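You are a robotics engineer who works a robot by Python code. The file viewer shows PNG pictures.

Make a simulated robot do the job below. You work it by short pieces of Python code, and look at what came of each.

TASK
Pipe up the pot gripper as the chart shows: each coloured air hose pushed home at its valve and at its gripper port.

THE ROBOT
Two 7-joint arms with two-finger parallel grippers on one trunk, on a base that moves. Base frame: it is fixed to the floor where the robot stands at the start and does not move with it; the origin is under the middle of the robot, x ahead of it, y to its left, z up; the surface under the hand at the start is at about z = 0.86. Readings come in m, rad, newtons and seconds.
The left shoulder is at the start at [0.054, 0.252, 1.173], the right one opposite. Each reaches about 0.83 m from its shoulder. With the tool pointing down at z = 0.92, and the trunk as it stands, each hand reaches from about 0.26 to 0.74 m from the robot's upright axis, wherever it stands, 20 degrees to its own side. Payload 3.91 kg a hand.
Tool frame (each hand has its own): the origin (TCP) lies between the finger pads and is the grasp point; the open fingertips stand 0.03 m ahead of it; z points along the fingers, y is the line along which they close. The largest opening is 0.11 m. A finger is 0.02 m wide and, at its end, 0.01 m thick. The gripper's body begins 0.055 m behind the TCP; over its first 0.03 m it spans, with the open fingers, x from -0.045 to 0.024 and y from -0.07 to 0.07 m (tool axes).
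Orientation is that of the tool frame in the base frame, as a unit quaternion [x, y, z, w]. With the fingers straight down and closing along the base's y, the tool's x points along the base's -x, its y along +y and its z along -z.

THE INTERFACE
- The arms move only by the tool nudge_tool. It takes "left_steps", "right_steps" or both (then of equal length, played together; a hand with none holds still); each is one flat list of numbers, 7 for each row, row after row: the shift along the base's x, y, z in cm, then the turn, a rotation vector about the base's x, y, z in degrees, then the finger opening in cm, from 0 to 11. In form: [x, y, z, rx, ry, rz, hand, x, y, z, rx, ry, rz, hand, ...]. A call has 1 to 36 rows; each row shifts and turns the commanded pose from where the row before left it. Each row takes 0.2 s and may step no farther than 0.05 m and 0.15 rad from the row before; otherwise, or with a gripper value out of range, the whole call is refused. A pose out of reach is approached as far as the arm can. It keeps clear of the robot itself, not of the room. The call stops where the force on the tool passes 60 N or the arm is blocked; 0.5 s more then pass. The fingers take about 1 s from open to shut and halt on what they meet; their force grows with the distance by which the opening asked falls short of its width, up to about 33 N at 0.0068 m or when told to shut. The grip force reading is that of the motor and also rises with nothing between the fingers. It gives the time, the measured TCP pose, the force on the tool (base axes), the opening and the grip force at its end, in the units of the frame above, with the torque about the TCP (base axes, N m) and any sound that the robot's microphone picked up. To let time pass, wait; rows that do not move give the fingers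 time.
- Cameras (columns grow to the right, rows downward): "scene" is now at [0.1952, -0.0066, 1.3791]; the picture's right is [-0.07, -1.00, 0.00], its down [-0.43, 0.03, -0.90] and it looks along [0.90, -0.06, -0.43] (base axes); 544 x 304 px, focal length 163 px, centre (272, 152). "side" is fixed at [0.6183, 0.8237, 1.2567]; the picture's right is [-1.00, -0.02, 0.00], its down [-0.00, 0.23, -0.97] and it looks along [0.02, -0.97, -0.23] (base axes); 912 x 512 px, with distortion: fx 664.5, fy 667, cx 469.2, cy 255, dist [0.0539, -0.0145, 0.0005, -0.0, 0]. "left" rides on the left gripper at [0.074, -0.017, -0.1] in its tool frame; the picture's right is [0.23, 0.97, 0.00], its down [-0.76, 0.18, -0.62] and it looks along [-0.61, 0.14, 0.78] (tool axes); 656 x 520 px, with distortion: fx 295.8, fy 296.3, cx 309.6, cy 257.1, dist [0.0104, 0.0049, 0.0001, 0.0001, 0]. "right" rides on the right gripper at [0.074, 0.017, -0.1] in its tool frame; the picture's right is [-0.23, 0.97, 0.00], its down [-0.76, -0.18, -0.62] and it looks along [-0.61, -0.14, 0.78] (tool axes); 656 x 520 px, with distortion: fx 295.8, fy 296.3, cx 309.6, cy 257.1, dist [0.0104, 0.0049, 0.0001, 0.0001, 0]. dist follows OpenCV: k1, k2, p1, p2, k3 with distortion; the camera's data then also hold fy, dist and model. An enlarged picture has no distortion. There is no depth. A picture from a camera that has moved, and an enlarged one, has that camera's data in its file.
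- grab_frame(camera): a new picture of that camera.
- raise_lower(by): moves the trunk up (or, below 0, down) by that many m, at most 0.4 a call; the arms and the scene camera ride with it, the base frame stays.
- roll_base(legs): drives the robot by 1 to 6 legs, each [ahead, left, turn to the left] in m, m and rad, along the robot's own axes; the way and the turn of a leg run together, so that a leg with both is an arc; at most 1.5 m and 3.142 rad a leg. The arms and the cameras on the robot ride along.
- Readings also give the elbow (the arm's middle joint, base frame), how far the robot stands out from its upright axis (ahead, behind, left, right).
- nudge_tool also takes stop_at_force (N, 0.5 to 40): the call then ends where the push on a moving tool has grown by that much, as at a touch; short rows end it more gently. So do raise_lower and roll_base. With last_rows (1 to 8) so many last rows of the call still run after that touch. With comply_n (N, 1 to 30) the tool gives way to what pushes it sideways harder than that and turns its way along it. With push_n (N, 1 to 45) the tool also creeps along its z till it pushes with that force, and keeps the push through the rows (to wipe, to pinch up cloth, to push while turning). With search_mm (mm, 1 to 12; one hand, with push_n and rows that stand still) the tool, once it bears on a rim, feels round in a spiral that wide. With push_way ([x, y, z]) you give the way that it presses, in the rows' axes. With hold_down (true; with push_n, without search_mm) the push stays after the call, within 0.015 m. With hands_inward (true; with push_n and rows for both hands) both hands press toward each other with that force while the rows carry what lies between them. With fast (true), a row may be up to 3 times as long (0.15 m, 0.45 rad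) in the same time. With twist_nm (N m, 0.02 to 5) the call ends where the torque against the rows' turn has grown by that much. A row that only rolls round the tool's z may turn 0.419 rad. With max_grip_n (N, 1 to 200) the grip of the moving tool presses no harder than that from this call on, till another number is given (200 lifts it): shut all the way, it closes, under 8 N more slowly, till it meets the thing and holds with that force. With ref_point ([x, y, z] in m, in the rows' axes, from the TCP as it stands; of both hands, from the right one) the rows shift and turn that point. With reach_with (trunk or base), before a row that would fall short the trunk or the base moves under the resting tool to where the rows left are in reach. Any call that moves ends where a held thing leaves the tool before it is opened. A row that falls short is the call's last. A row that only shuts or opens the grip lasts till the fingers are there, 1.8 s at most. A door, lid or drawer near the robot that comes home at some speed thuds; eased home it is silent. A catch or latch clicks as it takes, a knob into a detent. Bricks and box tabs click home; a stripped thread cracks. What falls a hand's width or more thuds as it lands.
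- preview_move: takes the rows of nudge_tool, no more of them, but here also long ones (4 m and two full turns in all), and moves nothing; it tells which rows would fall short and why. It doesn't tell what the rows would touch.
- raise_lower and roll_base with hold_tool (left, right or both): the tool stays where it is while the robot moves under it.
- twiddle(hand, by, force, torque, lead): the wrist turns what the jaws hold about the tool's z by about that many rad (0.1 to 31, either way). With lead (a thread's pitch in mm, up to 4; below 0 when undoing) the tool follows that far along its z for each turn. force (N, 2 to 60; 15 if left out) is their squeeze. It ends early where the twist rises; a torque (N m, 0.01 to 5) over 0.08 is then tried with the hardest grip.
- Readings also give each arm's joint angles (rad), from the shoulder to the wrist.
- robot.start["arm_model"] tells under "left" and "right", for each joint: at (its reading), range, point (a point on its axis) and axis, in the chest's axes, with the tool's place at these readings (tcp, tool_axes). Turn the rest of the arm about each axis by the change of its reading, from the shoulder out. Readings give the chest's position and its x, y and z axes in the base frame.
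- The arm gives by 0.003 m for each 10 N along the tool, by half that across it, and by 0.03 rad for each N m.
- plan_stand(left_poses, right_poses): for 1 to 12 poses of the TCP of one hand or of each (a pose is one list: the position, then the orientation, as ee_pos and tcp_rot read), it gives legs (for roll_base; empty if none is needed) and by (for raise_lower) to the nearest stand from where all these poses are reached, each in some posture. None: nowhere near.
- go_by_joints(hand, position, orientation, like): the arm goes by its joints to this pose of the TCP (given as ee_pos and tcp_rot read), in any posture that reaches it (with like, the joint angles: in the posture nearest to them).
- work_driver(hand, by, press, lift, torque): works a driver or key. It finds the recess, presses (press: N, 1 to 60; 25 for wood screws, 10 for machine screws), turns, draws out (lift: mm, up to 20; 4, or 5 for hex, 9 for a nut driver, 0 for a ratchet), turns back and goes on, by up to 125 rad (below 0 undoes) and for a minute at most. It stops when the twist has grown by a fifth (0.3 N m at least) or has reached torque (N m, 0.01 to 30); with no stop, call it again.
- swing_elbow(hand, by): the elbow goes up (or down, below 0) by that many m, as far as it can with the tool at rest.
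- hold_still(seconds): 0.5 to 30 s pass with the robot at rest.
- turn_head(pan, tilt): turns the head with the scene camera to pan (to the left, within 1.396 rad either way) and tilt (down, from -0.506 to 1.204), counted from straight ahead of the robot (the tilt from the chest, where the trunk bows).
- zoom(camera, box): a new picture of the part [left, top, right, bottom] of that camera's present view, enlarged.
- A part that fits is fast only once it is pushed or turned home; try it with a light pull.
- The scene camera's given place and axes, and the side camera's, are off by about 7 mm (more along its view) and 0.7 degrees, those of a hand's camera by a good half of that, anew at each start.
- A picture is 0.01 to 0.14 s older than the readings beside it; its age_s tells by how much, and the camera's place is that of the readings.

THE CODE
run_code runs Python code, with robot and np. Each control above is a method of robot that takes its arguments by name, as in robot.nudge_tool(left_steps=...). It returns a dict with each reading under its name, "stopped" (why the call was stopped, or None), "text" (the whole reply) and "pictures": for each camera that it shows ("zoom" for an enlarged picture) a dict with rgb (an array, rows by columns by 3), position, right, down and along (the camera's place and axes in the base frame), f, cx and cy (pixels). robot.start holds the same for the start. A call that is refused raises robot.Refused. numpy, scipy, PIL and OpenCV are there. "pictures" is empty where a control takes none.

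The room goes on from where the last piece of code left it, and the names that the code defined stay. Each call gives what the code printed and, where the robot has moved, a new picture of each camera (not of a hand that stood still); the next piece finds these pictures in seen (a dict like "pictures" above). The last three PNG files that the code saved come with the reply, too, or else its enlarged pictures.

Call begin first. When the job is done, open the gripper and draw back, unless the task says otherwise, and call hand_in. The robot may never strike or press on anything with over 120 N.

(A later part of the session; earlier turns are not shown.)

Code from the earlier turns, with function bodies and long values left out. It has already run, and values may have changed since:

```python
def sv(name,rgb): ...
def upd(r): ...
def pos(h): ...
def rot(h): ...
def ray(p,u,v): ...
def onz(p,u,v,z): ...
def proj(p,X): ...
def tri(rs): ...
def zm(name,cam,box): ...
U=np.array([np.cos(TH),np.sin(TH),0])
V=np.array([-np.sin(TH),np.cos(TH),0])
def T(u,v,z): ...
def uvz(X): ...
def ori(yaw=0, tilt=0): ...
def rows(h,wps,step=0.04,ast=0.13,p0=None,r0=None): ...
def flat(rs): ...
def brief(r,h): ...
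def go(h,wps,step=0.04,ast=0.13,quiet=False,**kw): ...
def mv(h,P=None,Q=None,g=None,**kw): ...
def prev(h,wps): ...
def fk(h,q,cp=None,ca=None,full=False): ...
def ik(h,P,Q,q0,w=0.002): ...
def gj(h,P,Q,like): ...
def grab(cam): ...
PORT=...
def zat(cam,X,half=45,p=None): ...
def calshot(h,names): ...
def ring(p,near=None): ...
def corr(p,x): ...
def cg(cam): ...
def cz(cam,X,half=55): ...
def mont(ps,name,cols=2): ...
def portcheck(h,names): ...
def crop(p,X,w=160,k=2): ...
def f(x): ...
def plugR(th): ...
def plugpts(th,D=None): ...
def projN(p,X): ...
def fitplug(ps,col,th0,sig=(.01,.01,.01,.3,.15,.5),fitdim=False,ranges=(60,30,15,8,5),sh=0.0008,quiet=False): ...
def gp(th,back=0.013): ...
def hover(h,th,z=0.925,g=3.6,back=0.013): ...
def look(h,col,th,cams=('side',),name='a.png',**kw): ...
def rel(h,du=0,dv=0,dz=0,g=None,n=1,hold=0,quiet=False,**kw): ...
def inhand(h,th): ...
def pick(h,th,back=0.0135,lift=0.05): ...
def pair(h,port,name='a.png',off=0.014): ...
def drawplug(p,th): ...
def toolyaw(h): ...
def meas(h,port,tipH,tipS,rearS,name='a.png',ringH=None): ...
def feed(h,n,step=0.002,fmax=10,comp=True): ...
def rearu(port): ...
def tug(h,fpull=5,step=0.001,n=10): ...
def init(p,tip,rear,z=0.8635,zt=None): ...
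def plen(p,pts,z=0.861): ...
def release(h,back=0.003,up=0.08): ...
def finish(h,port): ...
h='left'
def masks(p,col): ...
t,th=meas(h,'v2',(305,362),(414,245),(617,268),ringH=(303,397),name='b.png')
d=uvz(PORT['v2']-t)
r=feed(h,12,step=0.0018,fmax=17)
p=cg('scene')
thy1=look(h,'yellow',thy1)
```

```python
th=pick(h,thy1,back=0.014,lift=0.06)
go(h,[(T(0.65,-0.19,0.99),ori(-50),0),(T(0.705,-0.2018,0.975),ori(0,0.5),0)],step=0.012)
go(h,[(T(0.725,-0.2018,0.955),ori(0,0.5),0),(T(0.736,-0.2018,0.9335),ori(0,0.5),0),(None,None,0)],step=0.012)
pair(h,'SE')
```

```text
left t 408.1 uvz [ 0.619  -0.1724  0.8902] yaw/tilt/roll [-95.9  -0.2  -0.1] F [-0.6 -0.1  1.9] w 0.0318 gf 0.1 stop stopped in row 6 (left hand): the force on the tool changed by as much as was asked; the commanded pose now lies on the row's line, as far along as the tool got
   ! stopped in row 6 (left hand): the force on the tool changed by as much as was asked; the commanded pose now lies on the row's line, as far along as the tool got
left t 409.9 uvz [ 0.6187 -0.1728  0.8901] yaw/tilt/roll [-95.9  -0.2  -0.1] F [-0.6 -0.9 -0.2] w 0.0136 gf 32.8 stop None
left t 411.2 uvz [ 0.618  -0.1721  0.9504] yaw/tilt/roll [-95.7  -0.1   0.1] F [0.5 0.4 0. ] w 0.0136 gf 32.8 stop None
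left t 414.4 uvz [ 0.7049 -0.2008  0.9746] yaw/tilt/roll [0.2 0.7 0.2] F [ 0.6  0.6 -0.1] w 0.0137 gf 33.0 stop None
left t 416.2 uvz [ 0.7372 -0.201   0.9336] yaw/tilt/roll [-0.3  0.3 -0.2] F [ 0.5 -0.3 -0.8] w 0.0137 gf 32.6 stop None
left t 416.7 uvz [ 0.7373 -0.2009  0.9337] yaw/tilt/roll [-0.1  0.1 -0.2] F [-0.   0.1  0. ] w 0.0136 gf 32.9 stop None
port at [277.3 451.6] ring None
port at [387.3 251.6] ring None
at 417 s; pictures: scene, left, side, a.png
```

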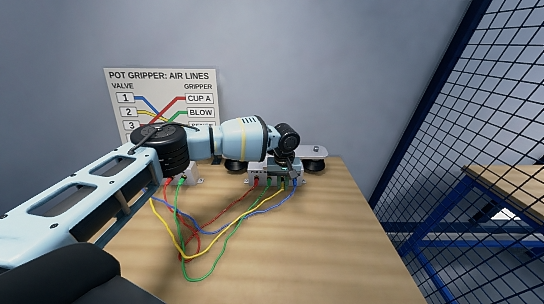

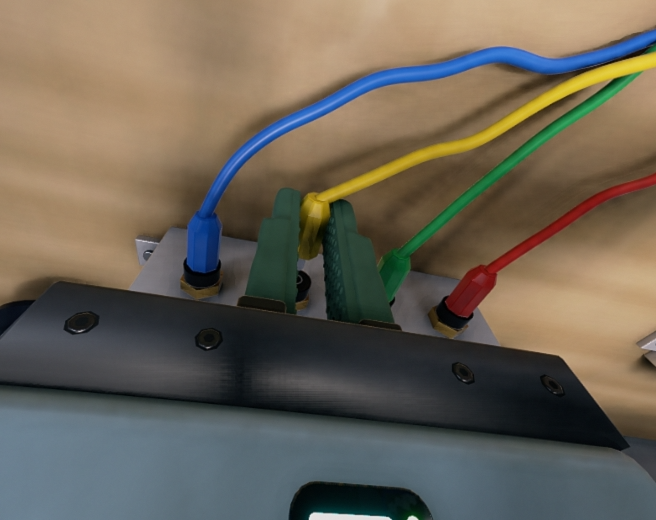

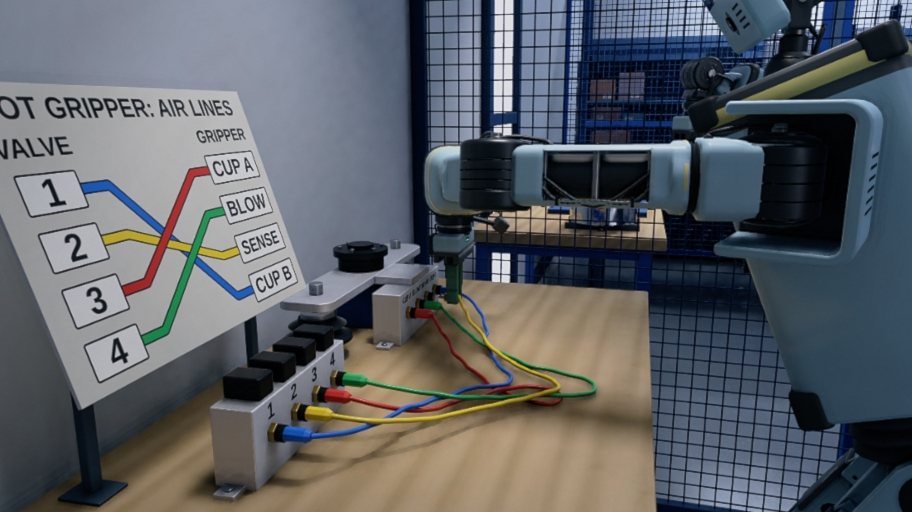

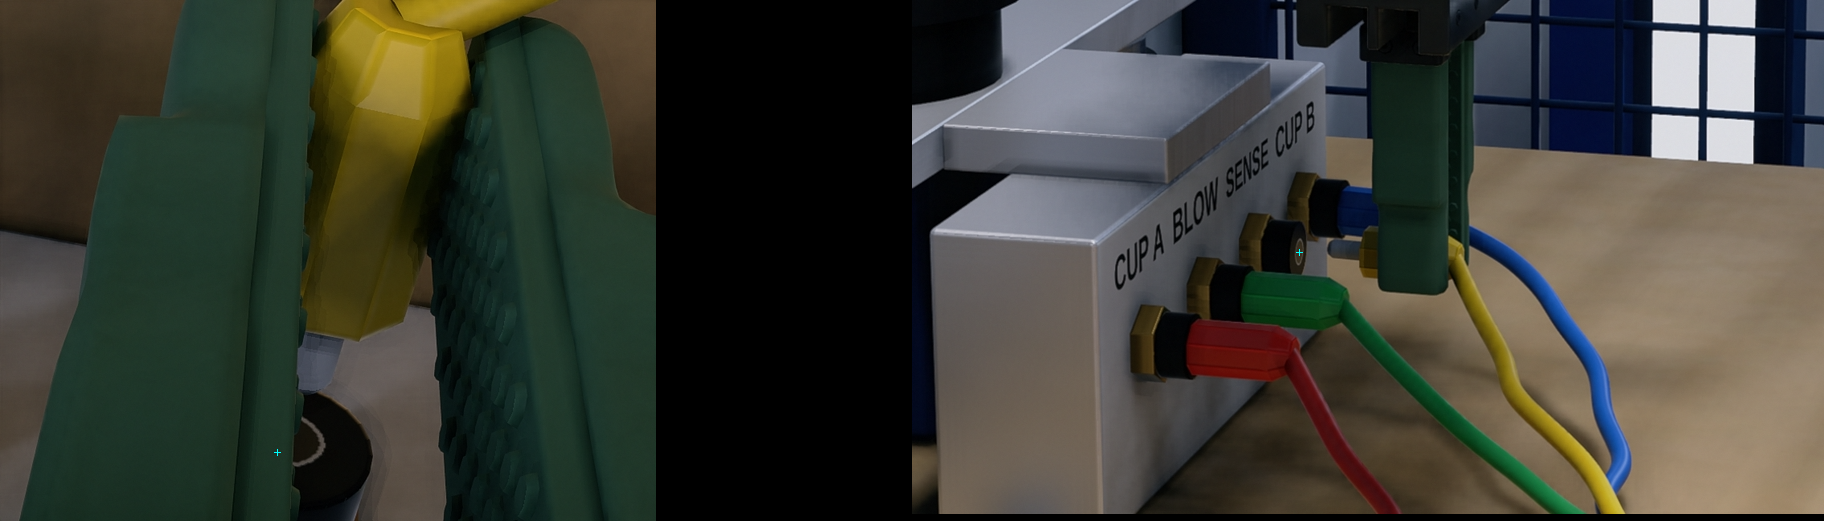

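```python
t,th=meas(h,'SE',(304,372),(418,248),(547,257),ringH=(291,440),name='b.png')
d=uvz(PORT['SE']-t)
rel(h,du=d[0]-0.004,dv=d[1],dz=d[2],n=3,hold=2)
pair(h,'SE',off=0.004)
```

```text
tip-port mm [-10.19  -0.62   1.41] err [0.6, 0.6] len 40.9 pitch -1.0 yaw -0.1 tip in tool [-29.8  -1.3  27.4]
left t 417.8 uvz [ 0.7436 -0.2016  0.9335] yaw/tilt/roll [-0.3  0.3 -0.2] F [0.4 0.4 0.1] w 0.0136 gf 33.1 stop None
left t 418.3 uvz [ 0.7435 -0.2018  0.9336] yaw/tilt/roll [-0.3  0.3 -0.2] F [0.1 0.2 0.3] w 0.0136 gf 33.2 stop None
port at [296.4 378.3] ring None
port at [418.6 254.3] ring None
at 418 s; pictures: scene, left, side, b.png, a.png
```

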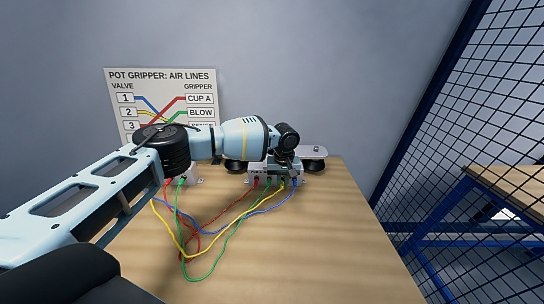

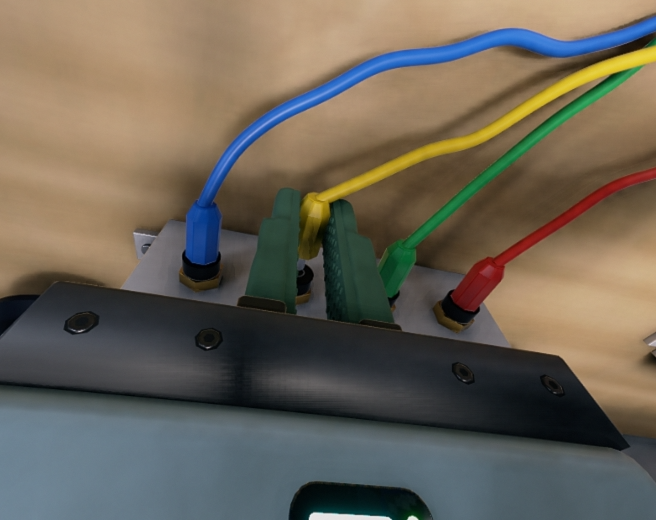

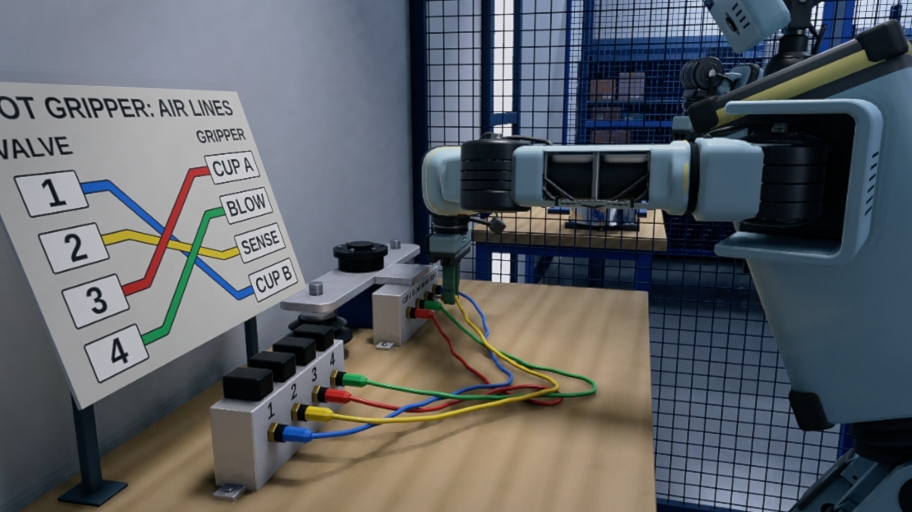

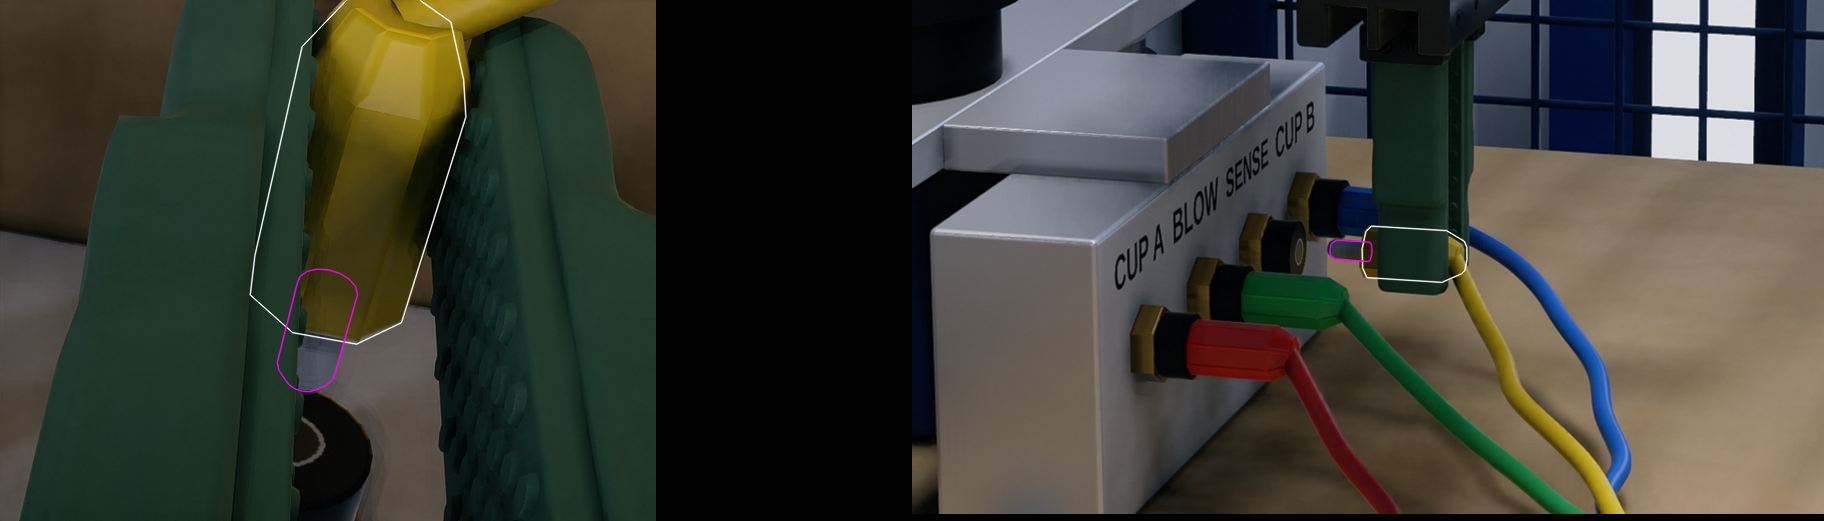

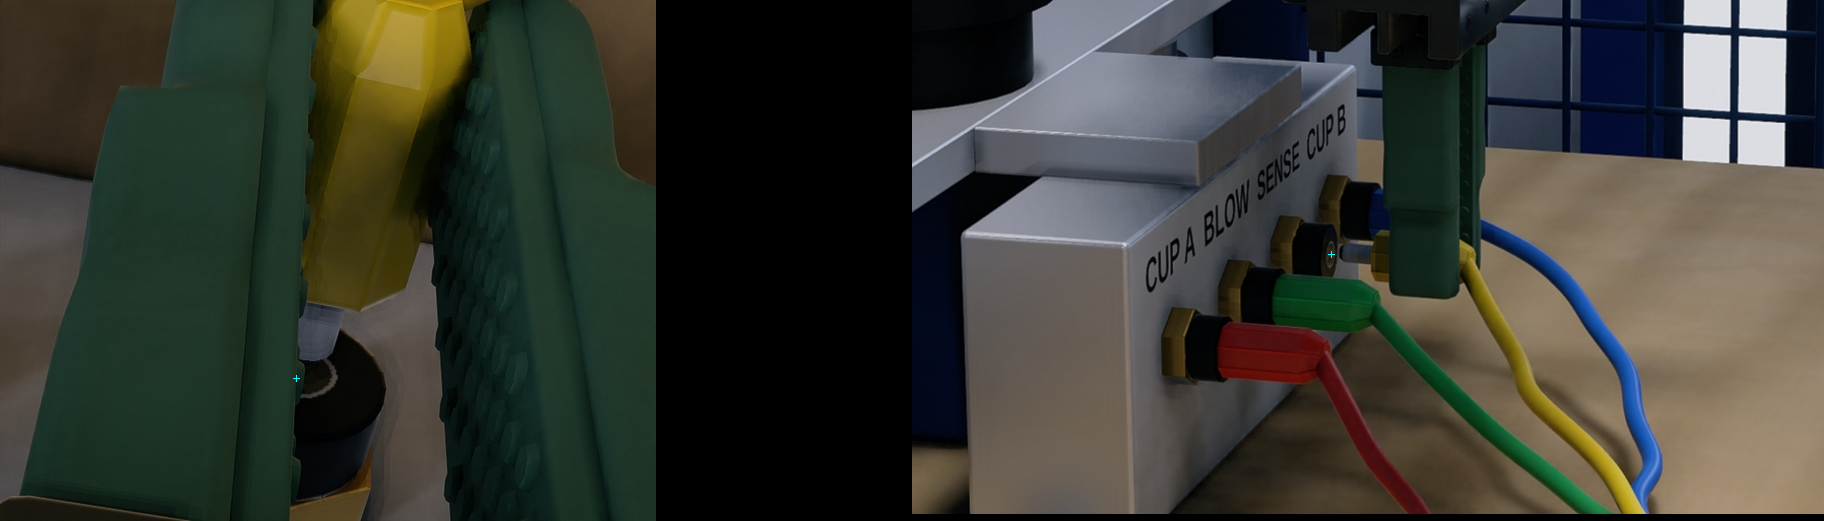

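```python
t,th=meas(h,'SE',(307,342),(430,253),(559,262),ringH=(301,373),name='b.png')
d=uvz(PORT['SE']-t)
rel(h,du=0.0015,dv=d[1],dz=d[2],hold=2)
r=feed(h,12,step=0.0018,fmax=17)
if 'snap' in r['text']: finish(h,'SE')
else: pair(h,'SE',off=0.0)
```

```text
tip-port mm [-4.01 -0.21  0.36] err [0.5, 0.5] len 41.1 pitch -1.0 yaw -0.3 tip in tool [-29.7  -0.   28.4]
left t 419.0 uvz [ 0.7451 -0.2009  0.9343] yaw/tilt/roll [-0.3  0.3 -0.2] F [ 0.4 -0.3 -0.6] w 0.0136 gf 32.6 stop None
0 [ 745.9 -202.3  931.2] F [-0.3  0.4  0. ] Tq [-0.01 -0.02  0.02] 0.0136 []
1 [ 748.9 -202.5  932.1] F [-0.9  0.  -1.5] Tq [-0.    0.06  0.01] 0.0136 []
2 [ 749.8 -200.6  932.2] F [-2.   1.1 -0.2] Tq [ 0.01  0.07 -0.01] 0.0136 []
3 [ 750.2 -201.9  933.2] F [-3.5  0.3 -0.6] Tq [0.03 0.09 0.01] 0.0136 []
4 [ 753.4 -200.9  932.9] F [-4.4 -1.2  0.8] Tq [-0.    0.06  0.  ] 0.0136 []
5 [ 753.4 -201.2  932. ] F [-6.   1.3 -0.1] Tq [0.05 0.16 0.07] 0.0136 []
6 [ 754.2 -202.5  933.2] F [-7.9  2.  -0.1] Tq [0.05 0.19 0.07] 0.0136 []
7 [ 755.1 -201.9  931.3] F [-11.    2.4   1.3] Tq [0.07 0.24 0.07] 0.0136 []
8 [ 757.8 -201.6  933.2] F [-9.2  0.8 -0.5] Tq [0.02 0.22 0.01] 0.0136 []
9 [ 759.1 -201.7  933.8] F [-9.4  0.3 -0.7] Tq [0.01 0.18 0.01] 0.0136 ['heard: snap']
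0 [ 759.4 -201.7  933.8] F [-10.4   0.5  -0.5] Tq [0.05 0.26 0.02] 0.0136 []
1 [ 759.4 -201.7  933.8] F [-11.5   0.5   1.4] Tq [0.04 0.25 0.03] 0.0136 []
2 [ 759.5 -201.7  933.8] F [-13.5   1.2   1.9] Tq [0.05 0.26 0.05] 0.0136 []
3 [ 759.6 -201.8  933.9] F [-15.6   0.9  -0.4] Tq [0.01 0.36 0.07] 0.0136 []
tug [ 759.5 -201.8  933.9] [-13.4   0.6  -0.6] []
tug [ 759.5 -201.8  933.8] [-10.7  -0.1  -0.8] []
tug [ 759.4 -201.7  933.7] [-6.3 -0.2 -0.8] []
tug [ 759.3 -201.8  933.7] [-4.1 -0.5 -0.6] []
tug [ 759.3 -201.8  933.6] [-2.2 -1.4 -1.2] []
tug [ 759.1 -201.7  933.5] [ 1.4 -2.6 -1.2] []
tug [ 759.  -201.6  933.4] [ 5.5 -4.  -1.7] []
left t 438.8 uvz [ 0.7591 -0.2017  0.9335] yaw/tilt/roll [-0.4  0.2 -0.3] F [ 0.9 -2.5 -2.7] w 0.0136 gf 32.4 stop None
left t 442.7 uvz [ 0.737  -0.2015  1.0138] yaw/tilt/roll [-0.4  0.2 -0.3] F [-0.5  0.7  0.4] w 0.0295 gf 0.0 stop None
at 443 s; pictures: scene, left, side, b.png
```

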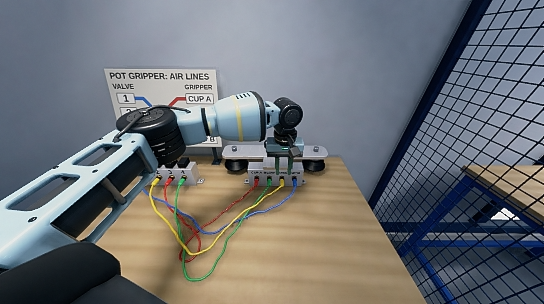

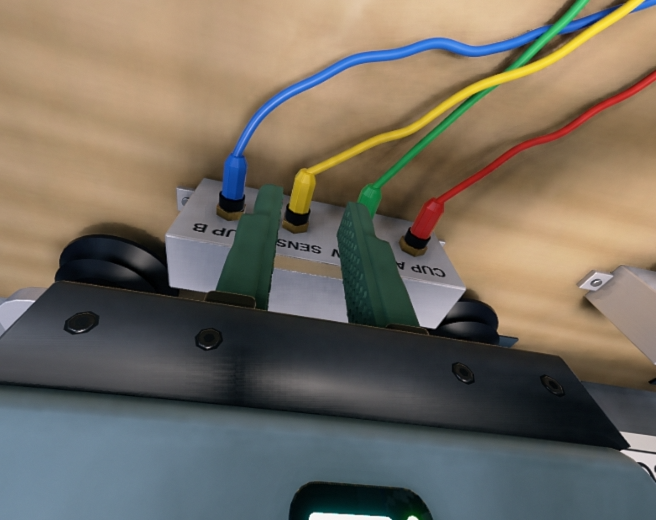

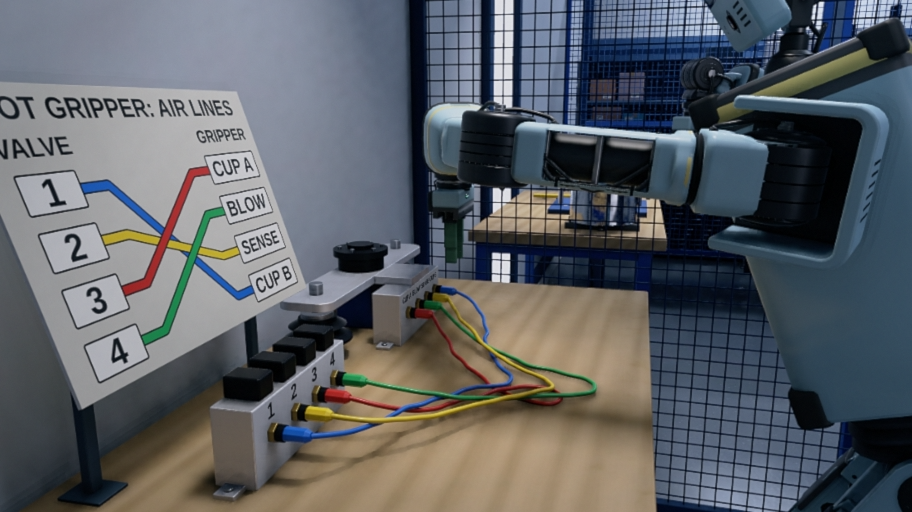

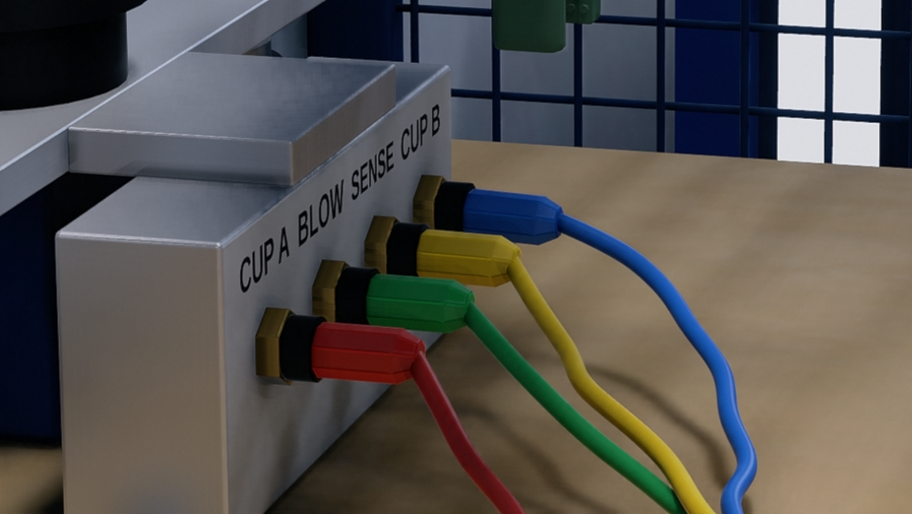

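```python
go('left',[(T(0.66,-0.12,1.10),ori(-10),11),(T(0.55,0.12,1.19),ori(-20),11)])
rel('right',g=11,hold=2,quiet=True)
r=upd(robot.hold_still(seconds=8)); print([l for l in r['text'].split('\n') if 'heard' in l])
ims=[]
for n,col in dict(v1='blue',v2='yellow',v3='red',v4='green',A='red',BL='green',SE='yellow',B='blue').items():
    p=cz('side',PORT[n]-U*0.012,76); th0=np.r_[uvz(PORT[n]),0,0,0]
    th,im=fitplug([p],col,th0,sig=(.005,.0001,.002,.01,.05,.5),sh=0.00005,ranges=(12,8,5),quiet=True)
    print(n,col,'gap mm',round((th0[0]-th[0])*1000,1),'pitch',round(np.degrees(th[4]),1))
mont([cz('side',PORT['v2']-V*0.02-U*0.01,80),cz('side',PORT['BL']-V*0.02-U*0.01,76)],'a.png')
zm('b','scene',[90,60,350,290])
```

```text
left t 445.6 uvz [0.5497 0.1194 1.1876] yaw/tilt/roll [-19.9   0.4  -0. ] F [-0.7 -0.5  0.3] w 0.1099 gf 0.1 stop None
[]
v1 blue gap mm 0.1 pitch -1.1
v2 yellow gap mm 0.0 pitch -0.3
v3 red gap mm -0.2 pitch 0.2
v4 green gap mm -0.0 pitch 0.8
A red gap mm -0.5 pitch 0.5
BL green gap mm -0.5 pitch 1.1
SE yellow gap mm -0.6 pitch 3.5
B blue gap mm -0.7 pitch 3.9
at 455 s; pictures: scene, right, left, side, a.png, b.png
```

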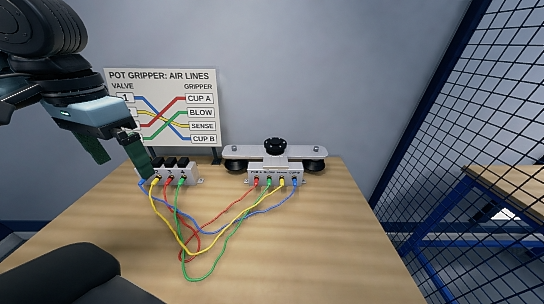

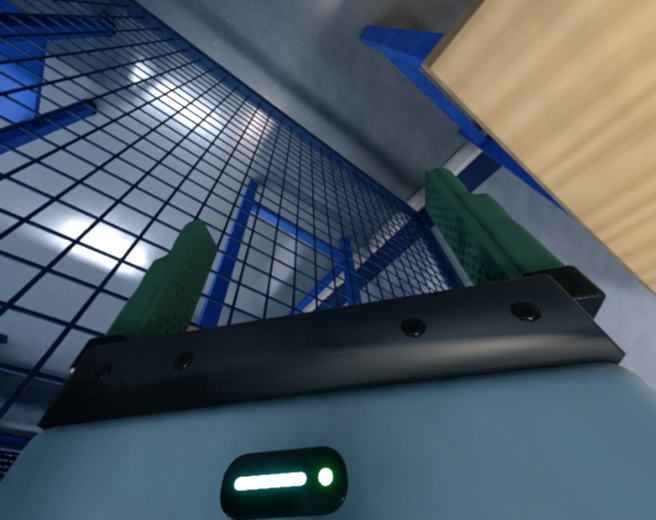

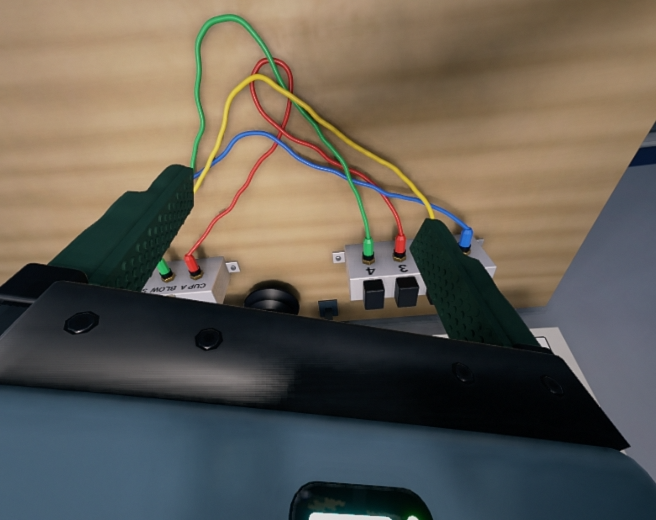

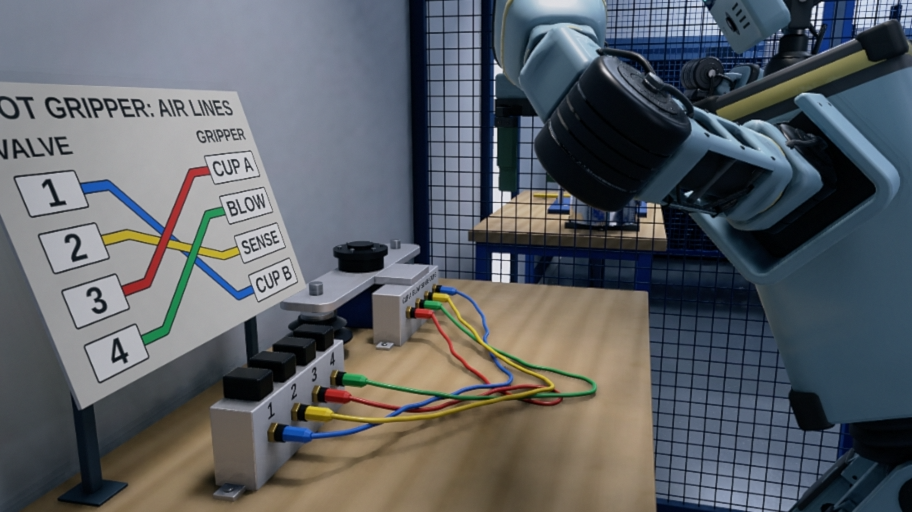

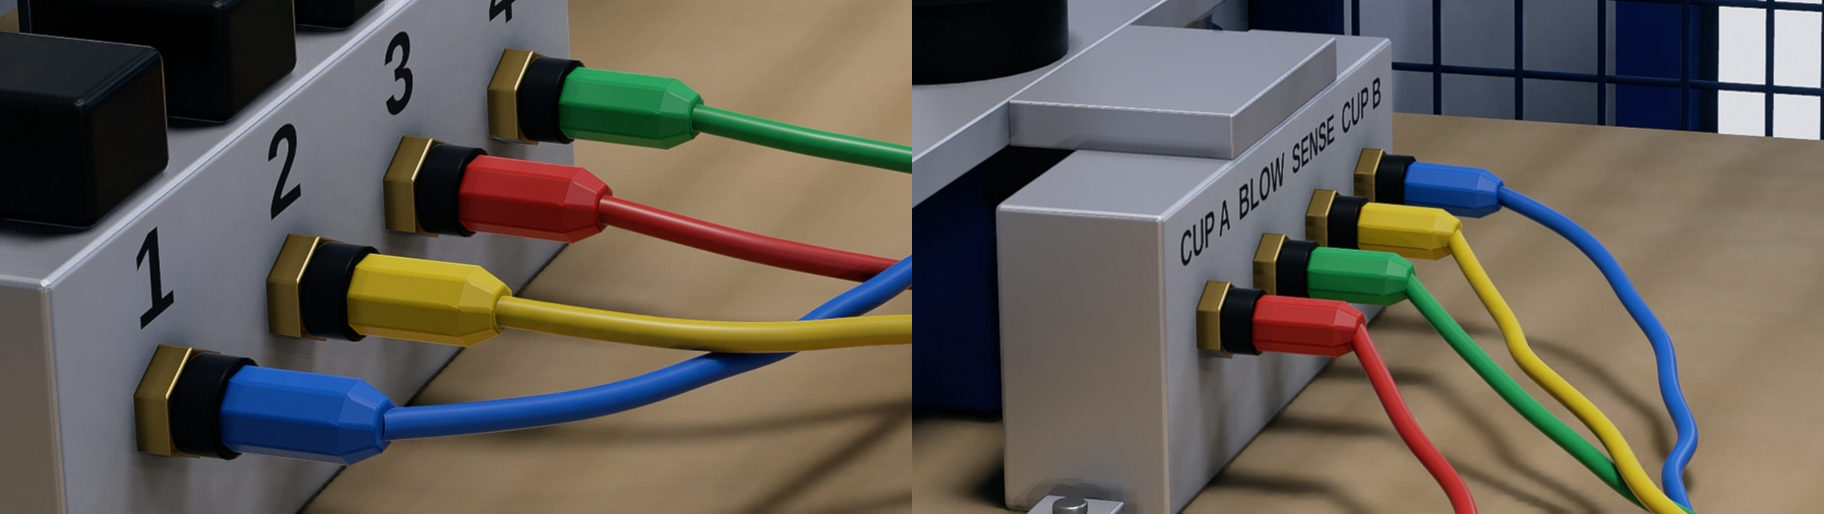

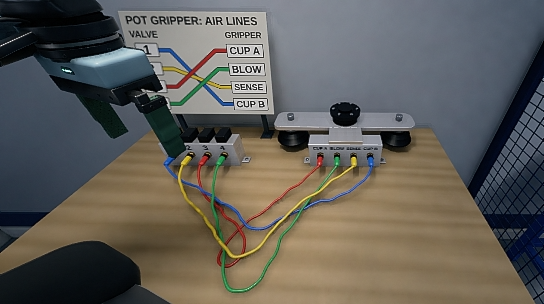

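Request:
hand_in()

```text
Handed in.
```

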